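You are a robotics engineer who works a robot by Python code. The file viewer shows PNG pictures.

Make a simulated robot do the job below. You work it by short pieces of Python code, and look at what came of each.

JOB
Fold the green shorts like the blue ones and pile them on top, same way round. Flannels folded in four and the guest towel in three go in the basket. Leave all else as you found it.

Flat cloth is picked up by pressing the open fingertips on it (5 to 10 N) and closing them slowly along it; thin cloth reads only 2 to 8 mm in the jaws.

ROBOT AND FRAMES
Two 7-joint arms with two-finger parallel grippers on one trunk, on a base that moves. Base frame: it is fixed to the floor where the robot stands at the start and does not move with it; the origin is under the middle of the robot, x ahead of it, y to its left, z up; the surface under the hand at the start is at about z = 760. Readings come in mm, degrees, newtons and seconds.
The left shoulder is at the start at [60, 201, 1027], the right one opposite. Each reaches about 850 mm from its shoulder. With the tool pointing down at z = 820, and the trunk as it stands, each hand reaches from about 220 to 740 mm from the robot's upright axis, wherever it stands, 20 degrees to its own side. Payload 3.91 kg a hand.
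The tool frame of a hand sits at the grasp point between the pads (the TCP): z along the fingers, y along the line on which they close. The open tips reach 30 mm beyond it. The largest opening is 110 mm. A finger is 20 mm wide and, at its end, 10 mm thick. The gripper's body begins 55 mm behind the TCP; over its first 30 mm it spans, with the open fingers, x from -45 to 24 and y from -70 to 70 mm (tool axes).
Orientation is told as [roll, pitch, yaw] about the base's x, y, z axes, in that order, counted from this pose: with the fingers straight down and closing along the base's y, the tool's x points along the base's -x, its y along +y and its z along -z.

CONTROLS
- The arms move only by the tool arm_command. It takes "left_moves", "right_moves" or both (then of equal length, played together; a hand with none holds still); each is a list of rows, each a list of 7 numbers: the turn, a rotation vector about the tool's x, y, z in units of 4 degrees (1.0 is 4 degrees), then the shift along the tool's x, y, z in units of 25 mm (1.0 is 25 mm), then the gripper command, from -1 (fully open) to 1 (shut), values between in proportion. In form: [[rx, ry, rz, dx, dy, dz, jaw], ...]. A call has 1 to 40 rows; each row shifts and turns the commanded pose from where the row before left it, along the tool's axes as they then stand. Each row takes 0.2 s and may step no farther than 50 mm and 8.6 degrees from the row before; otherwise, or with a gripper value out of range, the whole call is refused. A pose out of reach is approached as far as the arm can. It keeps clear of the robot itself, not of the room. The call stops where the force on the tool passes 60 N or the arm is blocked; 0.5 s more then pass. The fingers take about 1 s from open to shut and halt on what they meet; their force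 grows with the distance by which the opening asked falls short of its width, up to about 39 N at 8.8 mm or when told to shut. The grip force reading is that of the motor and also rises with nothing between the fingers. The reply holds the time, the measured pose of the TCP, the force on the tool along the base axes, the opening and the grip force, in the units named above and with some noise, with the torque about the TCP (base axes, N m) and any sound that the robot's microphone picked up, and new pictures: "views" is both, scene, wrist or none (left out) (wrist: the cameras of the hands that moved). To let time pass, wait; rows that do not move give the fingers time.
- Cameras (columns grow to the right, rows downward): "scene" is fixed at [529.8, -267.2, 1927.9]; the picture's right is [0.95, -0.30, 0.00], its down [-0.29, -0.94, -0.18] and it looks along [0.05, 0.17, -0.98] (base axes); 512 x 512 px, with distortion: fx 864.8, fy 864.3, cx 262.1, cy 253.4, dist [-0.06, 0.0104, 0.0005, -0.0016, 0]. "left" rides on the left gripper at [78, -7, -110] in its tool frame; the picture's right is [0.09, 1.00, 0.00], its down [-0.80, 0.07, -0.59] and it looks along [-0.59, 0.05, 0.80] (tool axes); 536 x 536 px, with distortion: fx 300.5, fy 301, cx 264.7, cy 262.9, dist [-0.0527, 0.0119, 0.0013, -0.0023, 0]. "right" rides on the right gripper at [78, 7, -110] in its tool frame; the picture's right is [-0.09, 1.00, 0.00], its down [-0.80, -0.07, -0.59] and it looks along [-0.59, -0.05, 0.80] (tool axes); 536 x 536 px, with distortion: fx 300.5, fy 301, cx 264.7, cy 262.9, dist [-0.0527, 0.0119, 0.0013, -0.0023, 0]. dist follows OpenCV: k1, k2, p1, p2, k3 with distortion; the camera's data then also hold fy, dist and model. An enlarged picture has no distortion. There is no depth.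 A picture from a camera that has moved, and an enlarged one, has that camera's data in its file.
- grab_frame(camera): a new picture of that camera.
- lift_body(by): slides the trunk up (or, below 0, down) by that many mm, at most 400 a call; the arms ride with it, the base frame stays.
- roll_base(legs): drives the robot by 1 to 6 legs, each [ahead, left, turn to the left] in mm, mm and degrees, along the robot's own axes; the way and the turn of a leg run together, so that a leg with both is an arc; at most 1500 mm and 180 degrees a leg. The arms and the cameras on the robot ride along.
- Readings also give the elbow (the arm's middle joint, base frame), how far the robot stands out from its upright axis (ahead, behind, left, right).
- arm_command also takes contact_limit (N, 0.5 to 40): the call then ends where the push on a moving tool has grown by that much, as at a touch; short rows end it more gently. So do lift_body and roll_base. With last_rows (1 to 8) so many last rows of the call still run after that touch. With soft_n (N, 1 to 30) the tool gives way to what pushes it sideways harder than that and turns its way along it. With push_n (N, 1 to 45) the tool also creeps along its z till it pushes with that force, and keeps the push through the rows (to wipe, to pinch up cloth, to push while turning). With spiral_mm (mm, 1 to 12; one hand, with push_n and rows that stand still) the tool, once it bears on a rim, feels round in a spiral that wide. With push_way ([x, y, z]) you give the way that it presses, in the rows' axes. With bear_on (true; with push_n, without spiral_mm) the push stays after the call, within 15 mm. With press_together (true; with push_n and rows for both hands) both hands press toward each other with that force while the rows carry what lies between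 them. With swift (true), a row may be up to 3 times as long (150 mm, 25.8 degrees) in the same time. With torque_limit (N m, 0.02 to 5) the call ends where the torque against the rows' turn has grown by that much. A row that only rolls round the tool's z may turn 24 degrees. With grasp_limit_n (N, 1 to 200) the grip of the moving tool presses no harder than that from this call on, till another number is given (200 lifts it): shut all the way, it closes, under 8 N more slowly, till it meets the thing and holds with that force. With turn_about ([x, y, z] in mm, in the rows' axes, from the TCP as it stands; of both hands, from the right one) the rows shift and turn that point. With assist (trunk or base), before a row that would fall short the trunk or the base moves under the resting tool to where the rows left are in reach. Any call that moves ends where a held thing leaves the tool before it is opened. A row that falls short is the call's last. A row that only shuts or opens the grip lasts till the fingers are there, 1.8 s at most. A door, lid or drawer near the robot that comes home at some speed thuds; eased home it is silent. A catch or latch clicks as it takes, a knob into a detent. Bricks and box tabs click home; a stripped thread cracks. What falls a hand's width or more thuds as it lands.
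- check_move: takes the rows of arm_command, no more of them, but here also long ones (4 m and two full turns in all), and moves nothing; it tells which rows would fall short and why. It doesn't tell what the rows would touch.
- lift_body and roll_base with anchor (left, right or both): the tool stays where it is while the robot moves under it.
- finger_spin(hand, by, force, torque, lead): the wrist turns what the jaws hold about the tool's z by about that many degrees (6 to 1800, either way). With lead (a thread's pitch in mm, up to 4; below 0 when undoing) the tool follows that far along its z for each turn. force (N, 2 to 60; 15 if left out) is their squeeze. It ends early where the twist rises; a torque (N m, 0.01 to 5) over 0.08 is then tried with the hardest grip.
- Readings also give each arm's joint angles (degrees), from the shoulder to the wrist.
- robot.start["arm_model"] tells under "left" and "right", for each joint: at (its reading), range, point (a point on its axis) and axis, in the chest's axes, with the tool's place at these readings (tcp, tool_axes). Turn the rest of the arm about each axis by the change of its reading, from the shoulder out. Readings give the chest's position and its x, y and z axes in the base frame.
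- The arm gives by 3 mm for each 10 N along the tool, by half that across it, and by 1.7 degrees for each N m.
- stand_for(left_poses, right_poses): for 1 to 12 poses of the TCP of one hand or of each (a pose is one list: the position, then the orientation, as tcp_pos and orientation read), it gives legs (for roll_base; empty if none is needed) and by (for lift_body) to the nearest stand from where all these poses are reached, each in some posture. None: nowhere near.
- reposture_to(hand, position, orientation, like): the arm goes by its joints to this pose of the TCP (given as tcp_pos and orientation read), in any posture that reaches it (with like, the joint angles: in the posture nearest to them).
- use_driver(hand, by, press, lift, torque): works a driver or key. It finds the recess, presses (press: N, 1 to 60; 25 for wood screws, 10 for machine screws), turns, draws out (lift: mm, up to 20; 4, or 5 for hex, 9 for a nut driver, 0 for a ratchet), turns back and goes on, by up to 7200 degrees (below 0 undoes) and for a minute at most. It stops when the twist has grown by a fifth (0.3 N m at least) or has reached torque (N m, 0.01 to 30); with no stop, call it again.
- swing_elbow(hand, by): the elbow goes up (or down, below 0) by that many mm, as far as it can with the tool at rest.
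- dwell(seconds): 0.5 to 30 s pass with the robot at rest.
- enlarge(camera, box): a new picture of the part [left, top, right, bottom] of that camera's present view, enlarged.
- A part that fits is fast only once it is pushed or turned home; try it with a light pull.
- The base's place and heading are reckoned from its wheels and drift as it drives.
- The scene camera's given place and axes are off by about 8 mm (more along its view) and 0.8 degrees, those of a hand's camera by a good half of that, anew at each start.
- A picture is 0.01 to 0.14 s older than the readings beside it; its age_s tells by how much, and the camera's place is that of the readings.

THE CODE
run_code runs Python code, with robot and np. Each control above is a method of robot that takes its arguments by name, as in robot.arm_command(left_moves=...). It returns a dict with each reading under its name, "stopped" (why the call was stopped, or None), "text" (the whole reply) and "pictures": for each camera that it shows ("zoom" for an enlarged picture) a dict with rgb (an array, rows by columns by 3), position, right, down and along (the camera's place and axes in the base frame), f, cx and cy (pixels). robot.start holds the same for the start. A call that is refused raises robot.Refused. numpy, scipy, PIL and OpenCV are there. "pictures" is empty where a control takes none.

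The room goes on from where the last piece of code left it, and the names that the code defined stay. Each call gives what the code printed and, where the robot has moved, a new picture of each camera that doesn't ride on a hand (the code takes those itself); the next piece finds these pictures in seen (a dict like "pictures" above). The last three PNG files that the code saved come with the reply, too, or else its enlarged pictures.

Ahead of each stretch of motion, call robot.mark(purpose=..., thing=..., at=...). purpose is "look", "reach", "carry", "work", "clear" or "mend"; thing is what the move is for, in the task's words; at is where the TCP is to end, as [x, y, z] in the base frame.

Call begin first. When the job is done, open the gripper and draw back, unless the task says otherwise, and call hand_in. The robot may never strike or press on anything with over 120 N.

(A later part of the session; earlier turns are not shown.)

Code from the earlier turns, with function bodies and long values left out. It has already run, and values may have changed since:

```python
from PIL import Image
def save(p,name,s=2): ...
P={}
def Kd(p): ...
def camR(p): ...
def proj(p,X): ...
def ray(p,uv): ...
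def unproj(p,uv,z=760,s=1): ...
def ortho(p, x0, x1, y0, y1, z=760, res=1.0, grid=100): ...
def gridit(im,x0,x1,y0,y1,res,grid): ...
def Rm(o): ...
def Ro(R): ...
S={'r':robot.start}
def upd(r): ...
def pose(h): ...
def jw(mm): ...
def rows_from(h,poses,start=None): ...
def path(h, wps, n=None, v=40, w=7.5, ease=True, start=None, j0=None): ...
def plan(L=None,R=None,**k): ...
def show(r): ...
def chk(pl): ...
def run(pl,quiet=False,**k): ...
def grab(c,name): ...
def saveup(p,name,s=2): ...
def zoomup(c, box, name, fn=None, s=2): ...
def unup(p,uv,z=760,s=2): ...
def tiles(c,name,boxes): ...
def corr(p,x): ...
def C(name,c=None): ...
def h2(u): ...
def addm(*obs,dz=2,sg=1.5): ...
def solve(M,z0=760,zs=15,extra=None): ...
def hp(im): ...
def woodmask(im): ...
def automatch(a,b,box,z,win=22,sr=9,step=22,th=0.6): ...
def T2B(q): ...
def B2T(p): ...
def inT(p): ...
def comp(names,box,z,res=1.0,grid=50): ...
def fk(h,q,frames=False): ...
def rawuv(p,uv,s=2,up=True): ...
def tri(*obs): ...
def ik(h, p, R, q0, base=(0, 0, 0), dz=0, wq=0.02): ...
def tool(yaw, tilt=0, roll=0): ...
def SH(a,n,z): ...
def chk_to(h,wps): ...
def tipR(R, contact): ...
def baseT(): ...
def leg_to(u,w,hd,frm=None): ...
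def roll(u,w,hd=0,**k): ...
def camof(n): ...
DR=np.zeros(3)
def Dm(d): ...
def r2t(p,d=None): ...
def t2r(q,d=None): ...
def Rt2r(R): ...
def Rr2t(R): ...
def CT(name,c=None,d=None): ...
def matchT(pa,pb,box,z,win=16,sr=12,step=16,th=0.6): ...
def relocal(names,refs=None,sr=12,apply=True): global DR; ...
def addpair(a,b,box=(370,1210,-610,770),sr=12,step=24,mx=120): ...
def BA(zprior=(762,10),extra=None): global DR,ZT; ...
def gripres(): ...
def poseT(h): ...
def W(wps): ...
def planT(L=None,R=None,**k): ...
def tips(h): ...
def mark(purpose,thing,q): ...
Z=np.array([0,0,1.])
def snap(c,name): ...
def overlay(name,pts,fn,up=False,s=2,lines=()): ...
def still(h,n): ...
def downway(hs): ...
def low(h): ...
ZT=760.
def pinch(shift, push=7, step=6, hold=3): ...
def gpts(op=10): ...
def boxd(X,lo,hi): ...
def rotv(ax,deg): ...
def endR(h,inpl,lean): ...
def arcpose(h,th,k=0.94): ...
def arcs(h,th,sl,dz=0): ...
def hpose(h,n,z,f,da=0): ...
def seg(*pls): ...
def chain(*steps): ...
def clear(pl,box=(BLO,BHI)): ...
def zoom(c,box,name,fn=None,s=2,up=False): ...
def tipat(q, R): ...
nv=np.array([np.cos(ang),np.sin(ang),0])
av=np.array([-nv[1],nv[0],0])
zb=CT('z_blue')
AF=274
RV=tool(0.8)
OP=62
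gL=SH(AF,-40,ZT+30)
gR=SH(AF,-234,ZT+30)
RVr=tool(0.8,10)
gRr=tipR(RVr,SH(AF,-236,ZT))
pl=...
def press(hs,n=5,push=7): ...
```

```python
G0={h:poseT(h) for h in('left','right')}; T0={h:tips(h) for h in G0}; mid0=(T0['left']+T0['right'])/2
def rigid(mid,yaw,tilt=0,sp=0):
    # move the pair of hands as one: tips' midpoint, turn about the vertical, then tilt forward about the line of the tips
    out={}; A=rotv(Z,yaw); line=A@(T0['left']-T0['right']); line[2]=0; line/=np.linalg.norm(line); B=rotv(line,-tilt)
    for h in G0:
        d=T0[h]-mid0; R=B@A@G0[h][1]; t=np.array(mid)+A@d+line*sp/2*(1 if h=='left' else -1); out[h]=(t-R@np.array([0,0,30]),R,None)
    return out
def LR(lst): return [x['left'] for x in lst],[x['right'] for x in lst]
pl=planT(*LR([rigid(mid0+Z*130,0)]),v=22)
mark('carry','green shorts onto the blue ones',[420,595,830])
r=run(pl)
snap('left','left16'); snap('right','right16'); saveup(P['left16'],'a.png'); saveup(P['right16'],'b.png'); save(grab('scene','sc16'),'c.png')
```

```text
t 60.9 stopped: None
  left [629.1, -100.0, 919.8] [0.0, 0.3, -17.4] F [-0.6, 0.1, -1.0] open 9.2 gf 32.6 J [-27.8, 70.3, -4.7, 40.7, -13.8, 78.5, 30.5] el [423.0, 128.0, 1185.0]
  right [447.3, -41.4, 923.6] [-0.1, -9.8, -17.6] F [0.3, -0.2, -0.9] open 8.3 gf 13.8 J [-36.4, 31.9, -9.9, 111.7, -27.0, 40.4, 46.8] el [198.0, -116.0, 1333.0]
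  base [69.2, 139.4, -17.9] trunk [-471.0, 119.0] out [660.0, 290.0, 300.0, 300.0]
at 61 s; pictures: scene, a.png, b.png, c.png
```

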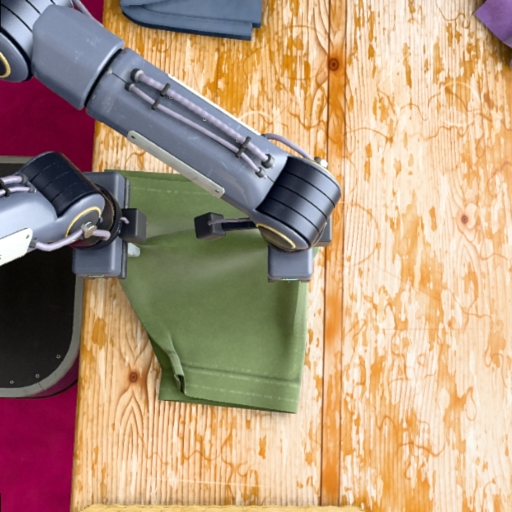

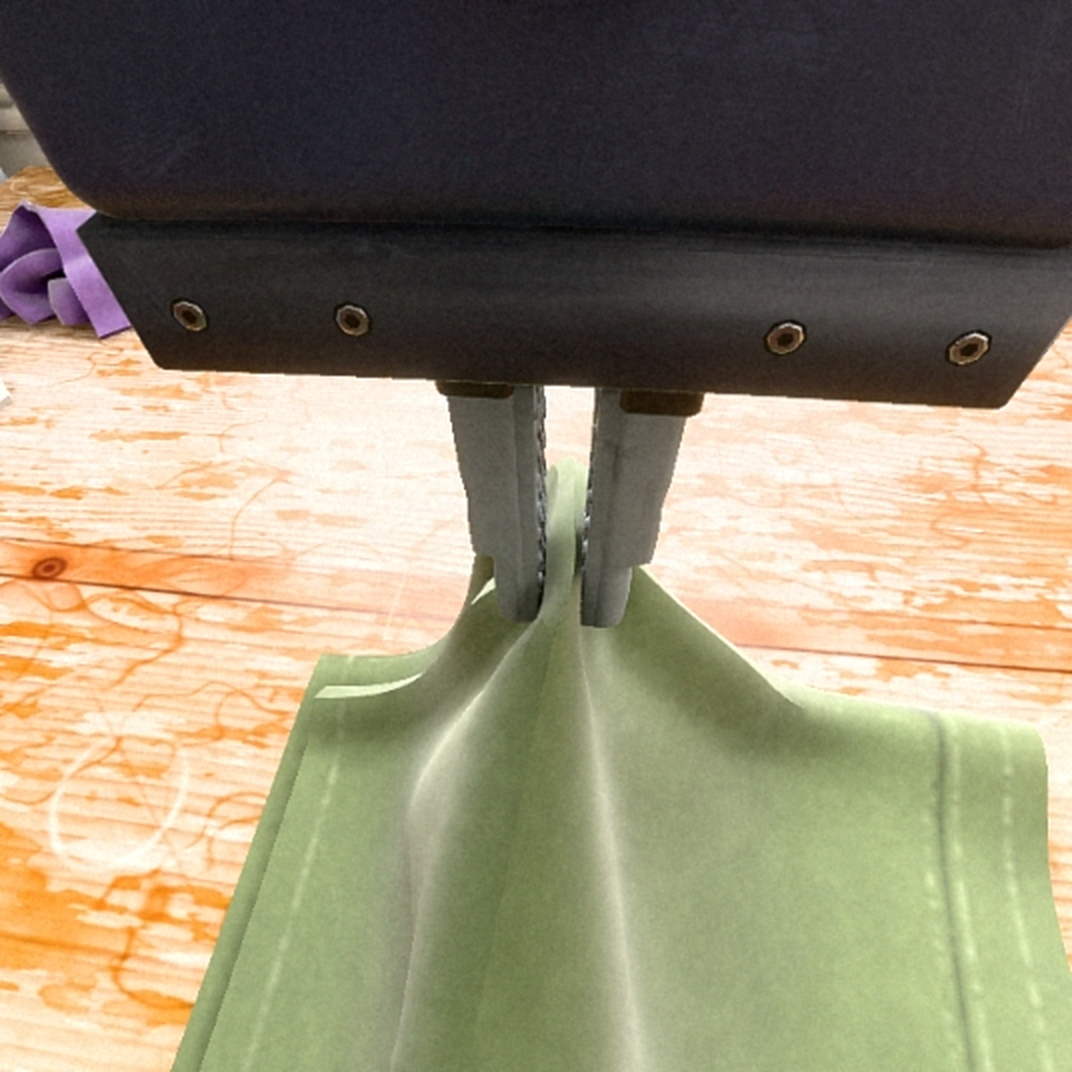

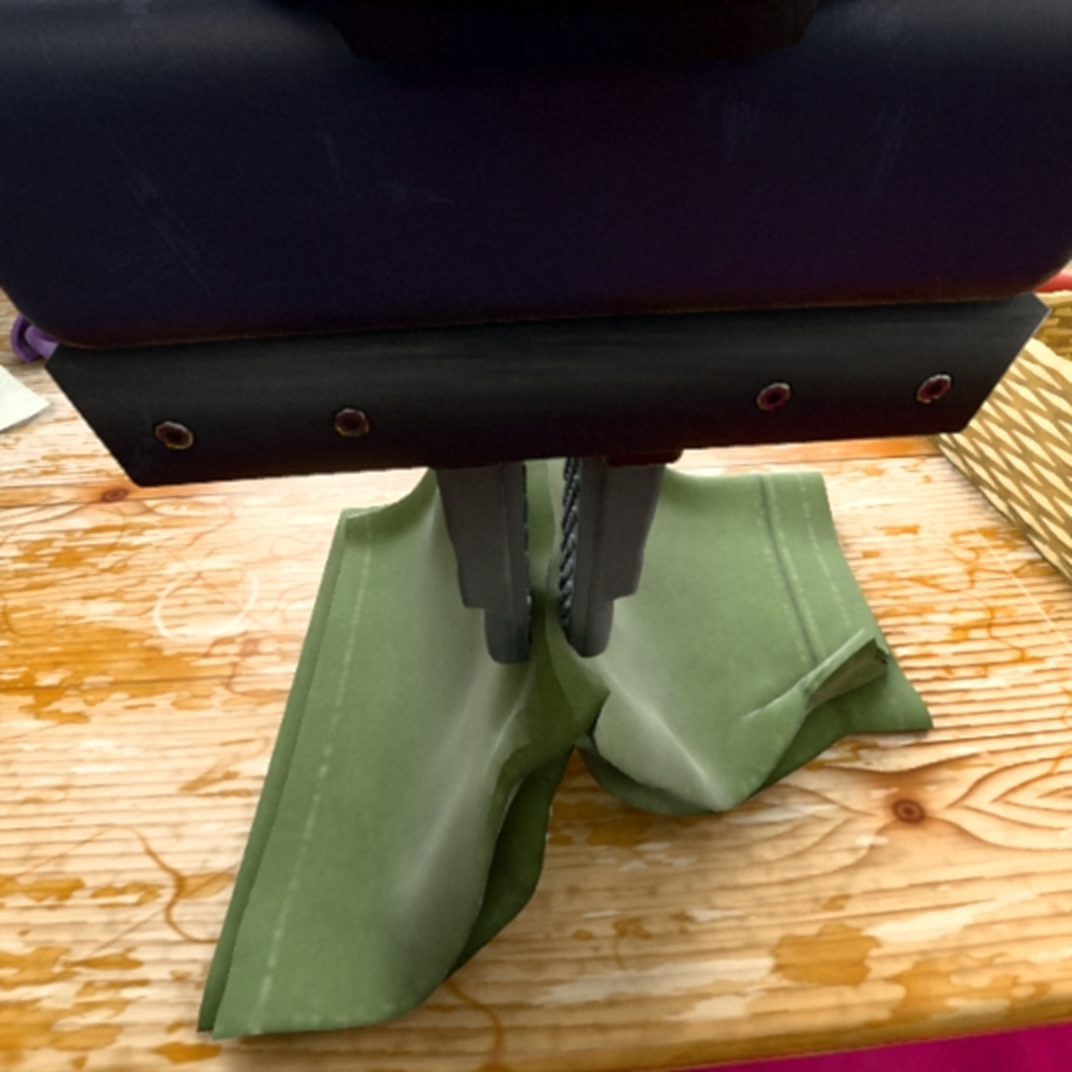

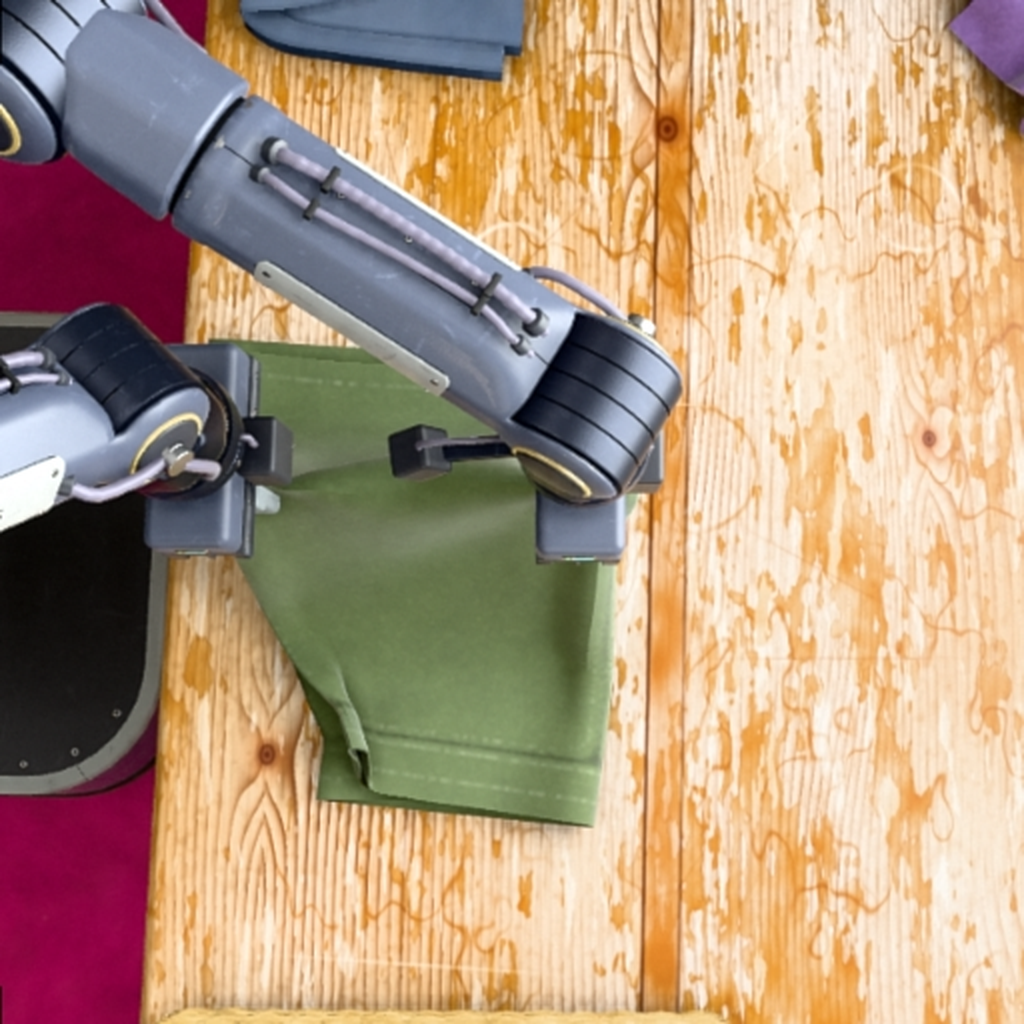

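```python
YW=90-np.degrees(np.arctan2(*(T0['left']-T0['right'])[[1,0]])); print(YW)
wps=[rigid([528,112,765+225],10,0),rigid([535,135,765+300],45,10),rigid([590,154,765+315],YW,25)]
pl=planT(*LR(wps),v=30,w=6.5); clear(pl); rr=chk(pl)
if 'every row' in rr['text']:
    r=run(pl)
    snap('left','left17'); snap('right','right17'); saveup(P['left17'],'a.png'); saveup(P['right17'],'b.png'); save(grab('scene','sc17'),'c.png')
```

```text
89.36516710475058
left 17 rows; basket 290 min z 906.2
right 17 rows; basket 285 min z 909.0
hands apart 52
every row is in reach
t 65.4 stopped: None
  left [627.3, 52.9, 1104.5] [-25.3, 0.1, 71.5] F [-0.6, -0.7, -0.6] open 7.0 gf 24.0 J [-43.5, 29.1, -27.9, 80.6, -15.5, 55.7, 112.7] el [299.0, 269.0, 1344.0]
  right [566.5, -129.7, 1107.7] [-25.4, -8.8, 75.9] F [0.4, 0.4, -1.3] open 7.1 gf 10.3 J [-15.5, 24.2, 7.1, 82.2, -24.3, 55.5, -64.4] el [166.0, -181.0, 1330.0]
  base [69.2, 139.4, -17.9] trunk [-471.0, 119.0] out [590.0, 290.0, 300.0, 350.0]
at 67 s; pictures: scene, a.png, b.png, c.png
```

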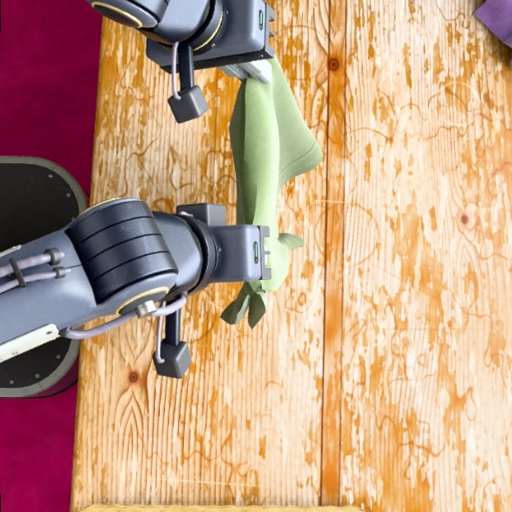

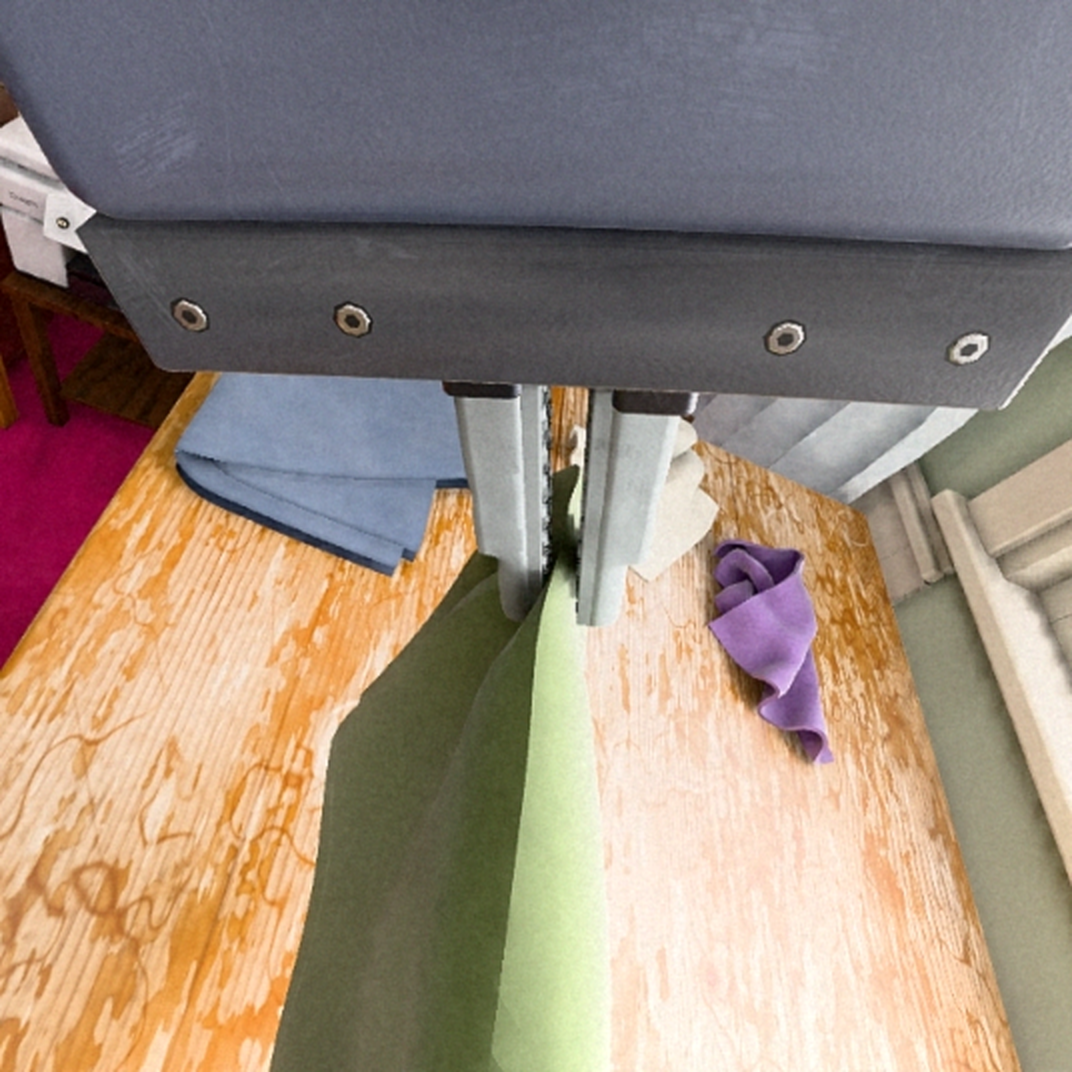

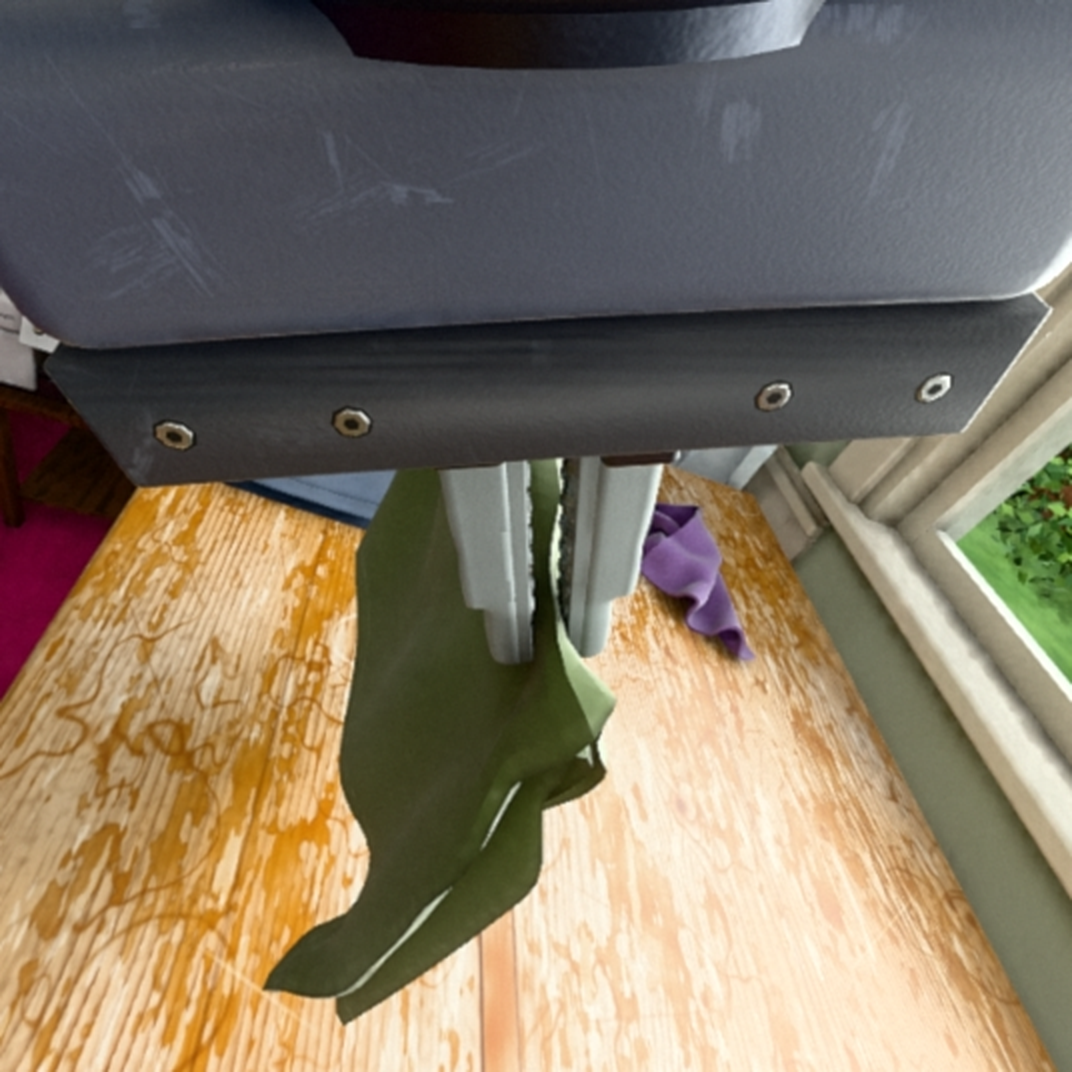

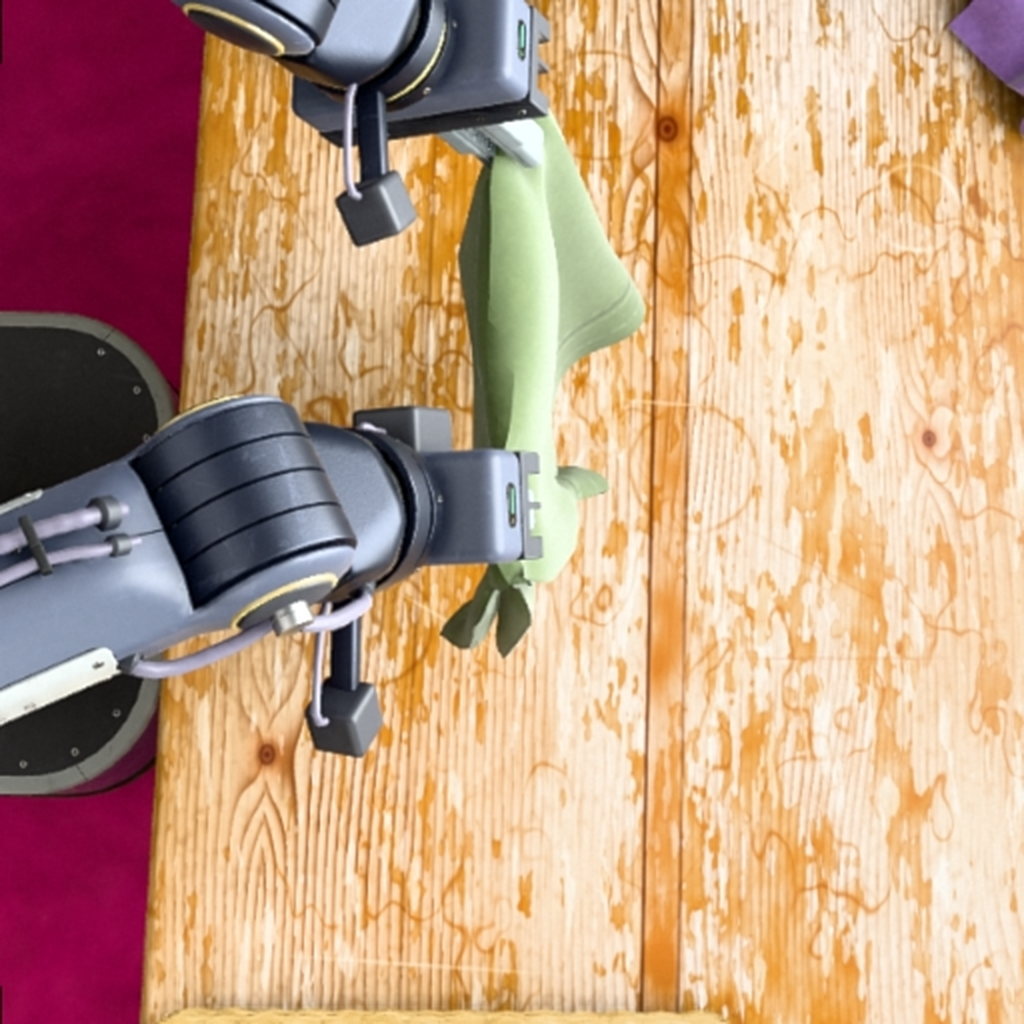

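```python
ims=[ortho(CT(n),-700,700,-100,1500,z=0,res=2.6,grid=200) for n in('left13','left11','left17','right17')]
Image.fromarray(np.vstack([np.hstack(ims[:2]),np.hstack(ims[2:])])).save('a.png')
s=CT('sc17'); rc=CT('right17')
print(tri((s,h2([442,633])),(rc,rawuv(rc,[264,989]))),tri((s,h2([503,656])),(rc,rawuv(rc,[344,1023]))))
print(unproj(s,[[643,325],[607,487]],845,s=2),tips('left'),tips('right'))
```

```text
(array([551.7,  19.5, 860.9]), [0.1, 0.1]) (array([589.3,   8. , 850.6]), [0.8, 0.8])
[[673.5 223.1 845. ]
 [652.2 116.4 845. ]] [ 589.9  248.  1077.4] [ 589.6   60.7 1080.9]
at 67 s; pictures: a.png
```

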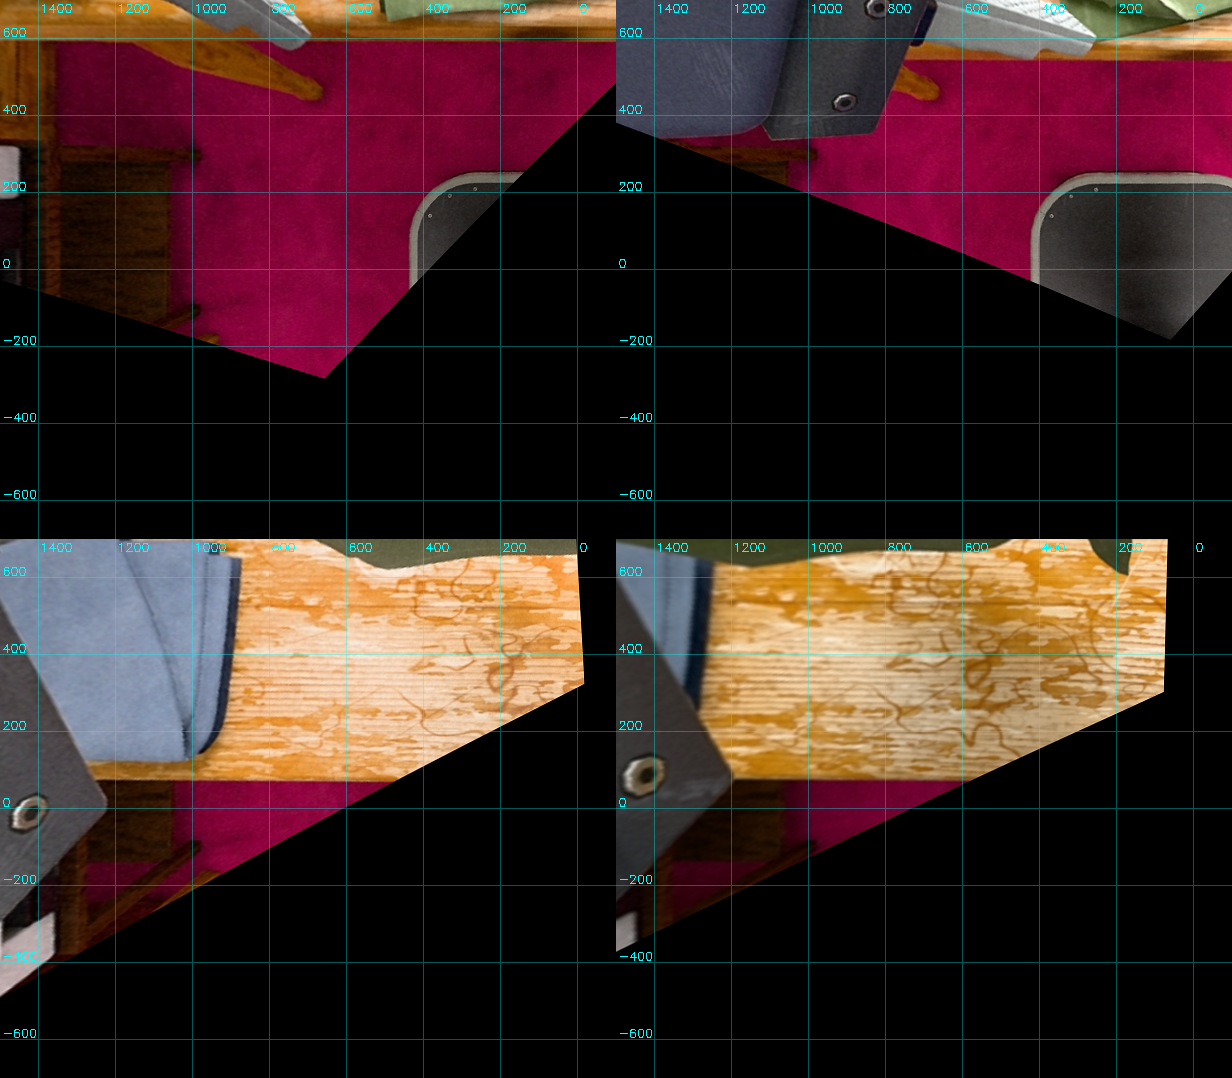

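```python
def rollT(u,w,hd=0,**k):
    q=B2T(t2r([u,w,0])); return roll(q[0],q[1],hd-DR[2],**k)
def baseTT():
    b=baseT(); q=r2t(T2B([b[0],b[1],0])); return np.array([q[0],q[1],b[2]+DR[2]])
mark('carry','green shorts onto the blue ones',[420,595,830])
r=rollT(-55,555,0)
snap('left','left18'); snap('right','right18'); saveup(P['left18'],'a.png'); saveup(P['right18'],'b.png')
P['sc18']=grab('scene','sc18')
relocal(['left18','right18'],refs=['sc18','left1','left2','left17'],sr=16)
print(tips('left'),tips('right'),baseTT())
```

```text
leg [-73.5 401.4  -0.5]
t 70.0 stopped: None
  left [680.8, 451.5, 1104.5] [-25.3, 0.1, 71.4] F [-0.8, -0.4, -1.2] open 7.0 gf 23.5 J [-43.5, 29.1, -27.9, 80.6, -15.5, 55.7, 112.7] el [352.0, 668.0, 1343.0]
  right [620.4, 269.1, 1107.9] [-25.3, -9.0, 75.9] F [0.2, 0.1, -1.3] open 7.1 gf 10.4 J [-15.4, 24.2, 7.1, 82.0, -24.0, 55.7, -64.5] el [220.0, 218.0, 1329.0]
  base [118.2, 541.9, -18.3] trunk [-471.0, 119.0] out [590.0, 290.0, 300.0, 350.0]
baseT [-64.7 550.9   0.7]
left18 left1 165 [-5.3 -3.5] [3.2 2.4]
left18 left2 106 [-3.6 -3.1] [1.3 1.8]
left18 left17 122 [-1.6 -5.2] [0.5 0.6]
right18 sc18 68 [-2. -5.] [0.5 0.4]
right18 left1 175 [-4.2 -4.6] [2.3 0.9]
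right18 left2 170 [-3.3 -4.1] [2.2 0.6]
right18 left17 104 [-3.  -5.3] [1. 1.]
shift at [969.4 569.3] [-3.09, -4.36, -0.01] med res 0.9768176500406298 DR [-4.52, -4.48, -0.6]
[ 511.7  638.8 1077.4] [ 511.7  451.9 1081.1] [-63.5 547.    0.1]
at 72 s; pictures: scene, a.png, b.png
```

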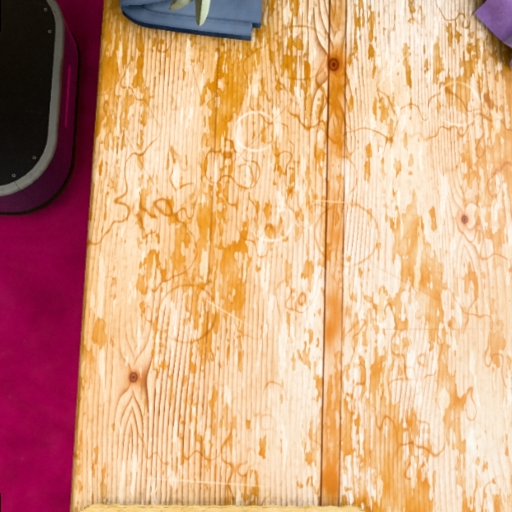

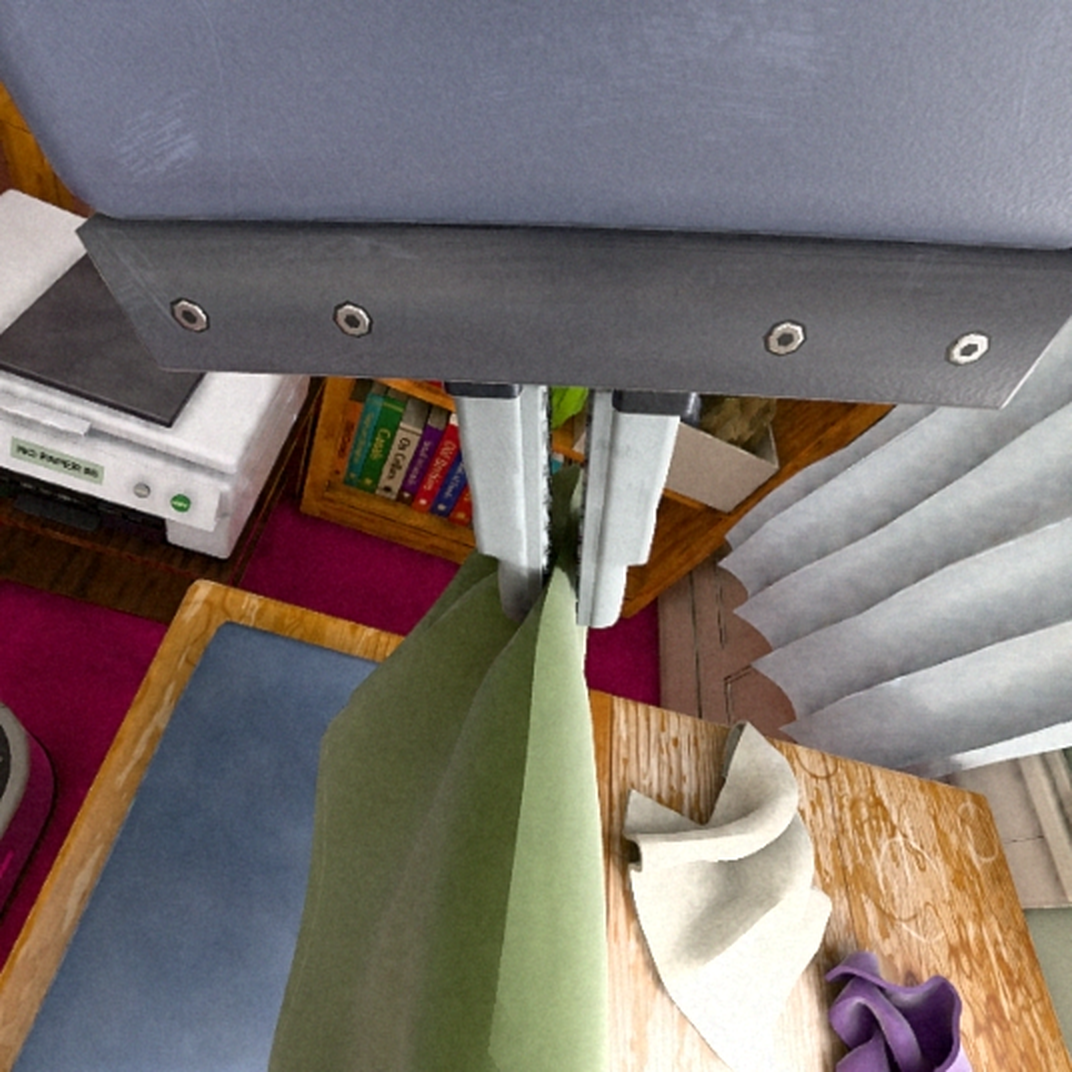

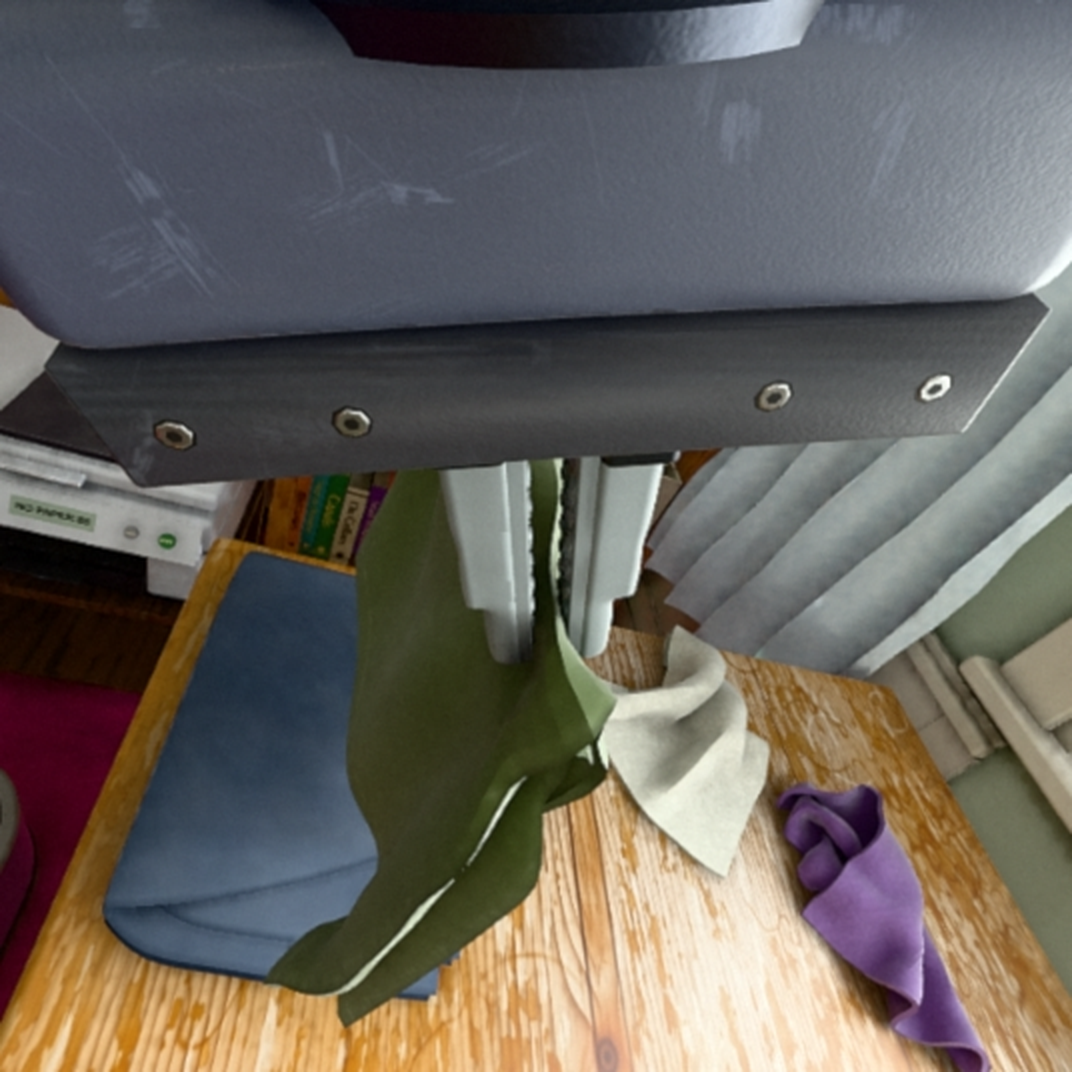

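```python
s=CT('sc18'); rc=CT('right18'); lc=CT('left18')
print('hem corners',tri((s,[171,10]),(rc,rawuv(rc,[268,981]))),tri((s,[200,26]),(rc,rawuv(rc,[346,1025]))))
print('pile',unup(lc,[[222,621]],785),unup(rc,[[248,551],[106,907]],785), tri((lc,rawuv(lc,[222,621])),(rc,rawuv(rc,[248,551])),(zb,rawuv(zb,[62,676]))))
print('cream',tri((lc,rawuv(lc,[631,789])),(CT('zl_fl2'),rawuv(P['zl_fl2'],[194,886])),(CT('z_fl'),rawuv(P['z_fl'],[128,677]))),tri((rc,rawuv(rc,[724,877])),(CT('zl_fl2'),rawuv(P['zl_fl2'],[728,541])),(CT('z_fl'),rawuv(P['z_fl'],[629,582]))))
WM=732-40-93
A=[rigid([640,WM-15,1078],YW,31),rigid([688,WM,1055],YW,36),rigid([664,WM,1005],YW,37),rigid([636,WM,958],YW,38),rigid([590,WM,915],YW,42)]
B=[rigid([505,WM,858],YW,50),rigid([421,WM,806],YW,58)]
pl=planT(*LR(A+B),v=22); clear(pl); chk(pl)
bt=baseTT()
for h in('left','right'):
    q=np.array(S['r'][h+'_joint angles'])
    for x in A+B:
        q,e,pts=ik(h,x[h][0],x[h][1],q,bt); print(h,x[h][0],q,round(e,1))
    X=B[-1][h][0]+gpts(36)@B[-1][h][1].T; print('table',boxd(X,[362,-600,700],[1200,775,761]),'pile',boxd(X,[393,425,700],[662,734,787]))
```

```text
hem corners (array([473.6, 413.4, 873.6]), [0.5, 0.5]) (array([510.8, 400.5, 855.7]), [0.4, 0.4])
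pile [[395.5 731.1 785. ]] [[397.  733.  785. ]
 [391.  460.9 785. ]] (array([397.6, 727.9, 791.9]), [1.0, 1.1, 1.1])
cream (array([730. , 690.9, 762.7]), [1.5, 0.8, 0.8]) (array([827.6, 506.7, 762.3]), [0.6, 0.5, 0.2])
left 28 rows; basket 789 min z 797.0
right 28 rows; basket 577 min z 799.2
hands apart 58
every row is in reach
left [ 624.5  677.  1102.2] [-27.3  44.6 -23.3  54.4  -9.7  56.5 102.3] 0.0
left [ 670.4  692.  1077.7] [-22.2  50.2 -22.2  49.2  -8.7  49.9 100.1] 0.0
left [ 645.9  692.  1027.4] [-24.5  47.3 -24.3  65.  -10.2  36.6 102.9] 0.0
left [617.5 692.  980.1] [-27.   46.2 -27.3  77.9 -11.4  24.4 105.8] 0.0
left [569.9 692.  935.8] [-34.2  46.1 -35.5  95.1 -10.5   5.9 109.3] 0.0
left [482.  692.  875.8] [-42.9  52.  -43.1 119.2  -0.1 -26.4 107.4] 0.0
left [395.6 692.  820.4] [-42.9  67.5 -37.9 135.1  10.5 -61.3 111.1] 0.0
table 20.731336093382197 pile 0.0
right [ 624.7  485.8 1104.8] [-16.2  45.4   6.6  52.4 -25.8  57.7 -69.3] 0.0
right [ 670.6  500.8 1080.4] [-16.2  53.3   5.8  44.9 -27.4  52.3 -70.1] 0.0
right [ 646.2  500.8 1030.1] [-16.1  49.4   2.7  61.4 -29.8  39.1 -64.3] 0.0
right [617.8 500.8 982.8] [-18.3  47.4  -2.6  74.7 -32.7  27.  -57.8] 0.0
right [570.2 500.8 938.5] [-31.1  46.7 -21.1  91.9 -32.3   6.9 -49. ] 0.0
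right [482.3 500.8 878.5] [-51.3  56.8 -42.4 115.6  -8.9 -25.9 -56.4] 0.0
right [395.9 500.8 823.1] [-58.3  73.  -39.3 130.8  10.2 -55.6 -57.3] 0.0
table 22.889265780697542 pile 0.0
at 72 s; pictures: scene
```

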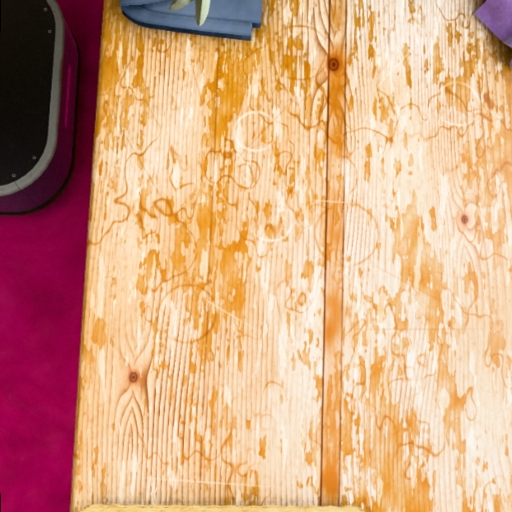

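```python
A=[rigid([640,WM-15,1080],YW,31),rigid([695,WM,1062],YW,36),rigid([676,WM,1015],YW,37),rigid([640,WM,970],YW,38),rigid([565,WM,915],YW,44)]
pl=planT(*LR(A),v=24); rr=chk(pl)
mark('carry','green shorts onto the blue ones',[385,WM,825])
r=run(pl)
snap('left','left19'); snap('right','right19'); saveup(P['left19'],'a.png'); saveup(P['right19'],'b.png')
```

```text
every row is in reach
t 75.7 stopped: None
  left [740.4, 488.5, 935.4] [-43.9, 0.2, 72.0] F [-0.7, -0.5, -0.6] open 6.6 gf 23.6 J [-38.8, 44.2, -40.0, 102.7, -10.2, -0.3, 110.2] el [397.9, 600.0, 1306.0]
  right [680.4, 306.7, 938.4] [-44.4, -7.0, 78.5] F [0.3, 0.3, -0.7] open 7.0 gf 9.1 J [-40.3, 46.3, -30.8, 99.0, -41.2, 0.4, -35.0] el [313.0, 334.0, 1301.0]
  base [118.2, 541.7, -18.3] trunk [-471.0, 119.0] out [640.0, 290.0, 300.0, 300.0]
at 76 s; pictures: scene, a.png, b.png
```

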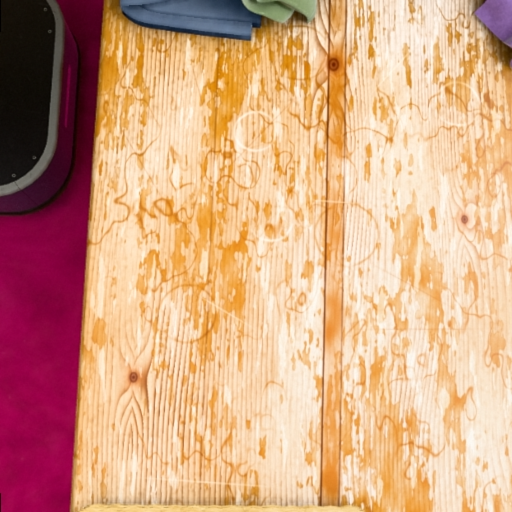

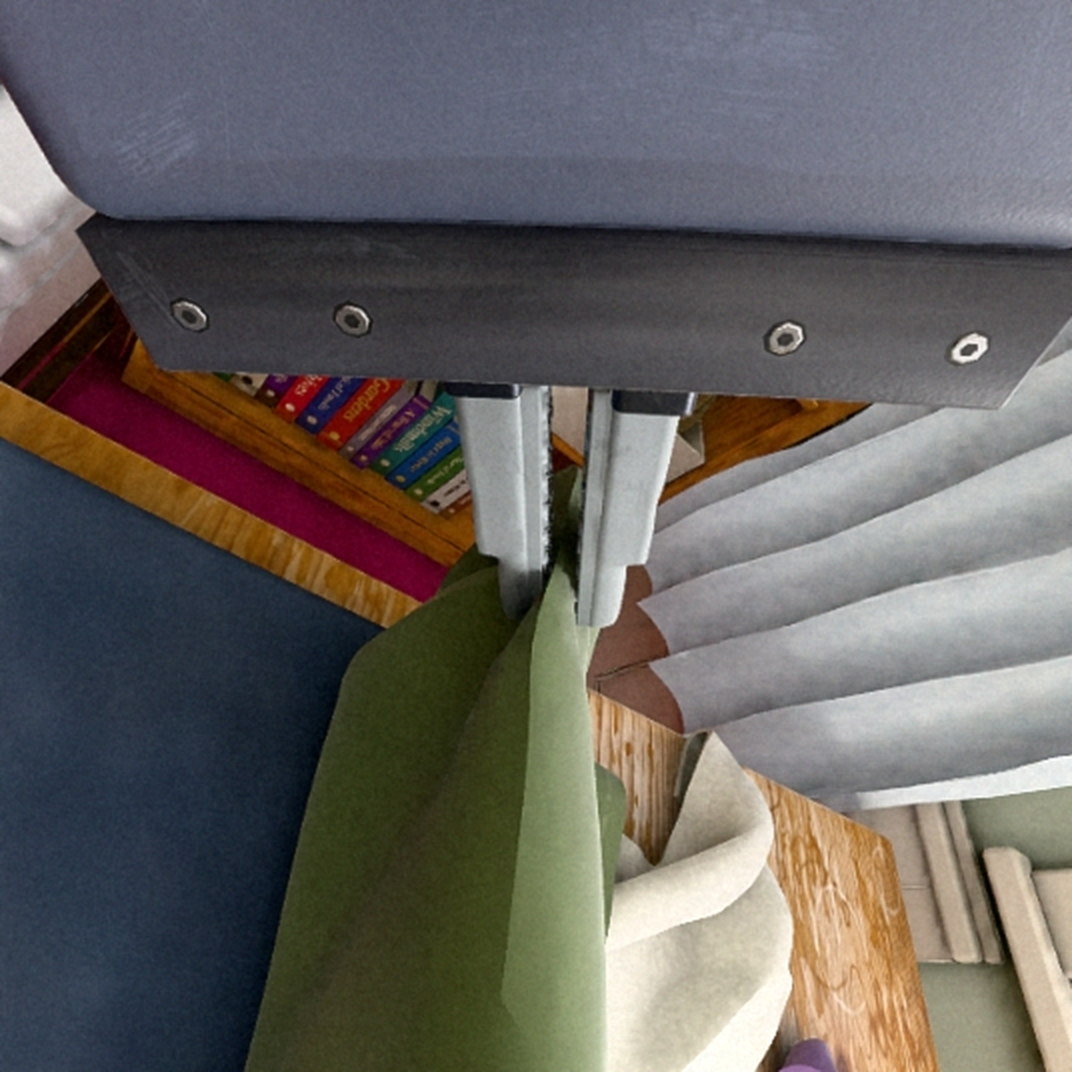

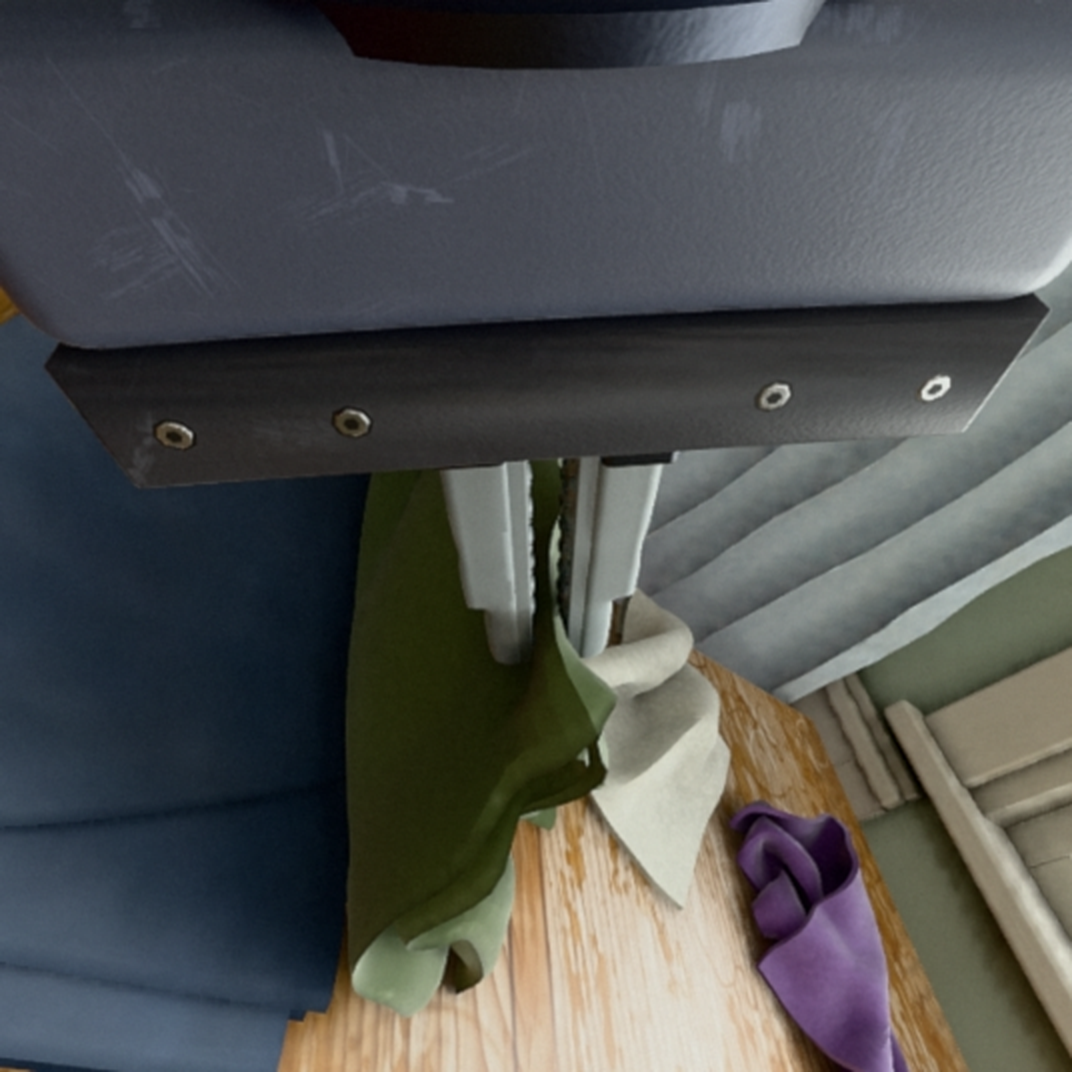

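```python
B=[rigid([482,WM,860],YW,51),rigid([409,WM,812],YW,57)]
pl=planT(*LR(B),v=20); rr=chk(pl)
for h in('left','right'):
    X=B[-1][h][0]+gpts(30)@B[-1][h][1].T; print('table',boxd(X,[362,-600,700],[1200,775,761]),'pile',boxd(X,[393,425,700],[662,734,787]))
r=run(pl)
snap('left','left20'); snap('right','right20'); saveup(P['left20'],'a.png'); saveup(P['right20'],'b.png'); zoom('scene',[100,0,320,110],'zs20','c.png')
```

```text
every row is in reach
table 29.539914673653357 pile 3.5399146736533567
table 31.67327895936978 pile 5.673278959369782
t 79.3 stopped: None
  left [589.4, 538.8, 826.4] [-57.0, 0.6, 71.7] F [0.0, -0.5, 0.3] open 6.5 gf 22.9 J [-20.1, 55.1, -15.2, 137.5, 13.9, -66.2, 84.5] el [480.0, 607.0, 1242.0]
  right [529.0, 356.8, 829.3] [-57.5, -5.4, 80.2] F [0.9, 0.0, -0.7] open 7.0 gf 8.9 J [-71.3, 81.6, -50.0, 132.8, 4.1, -52.2, -37.3] el [304.0, 561.0, 1182.0]
  base [118.2, 541.7, -18.3] trunk [-471.0, 119.0] out [480.0, 290.0, 290.0, 290.0]
at 79 s; pictures: scene, a.png, b.png, c.png
```

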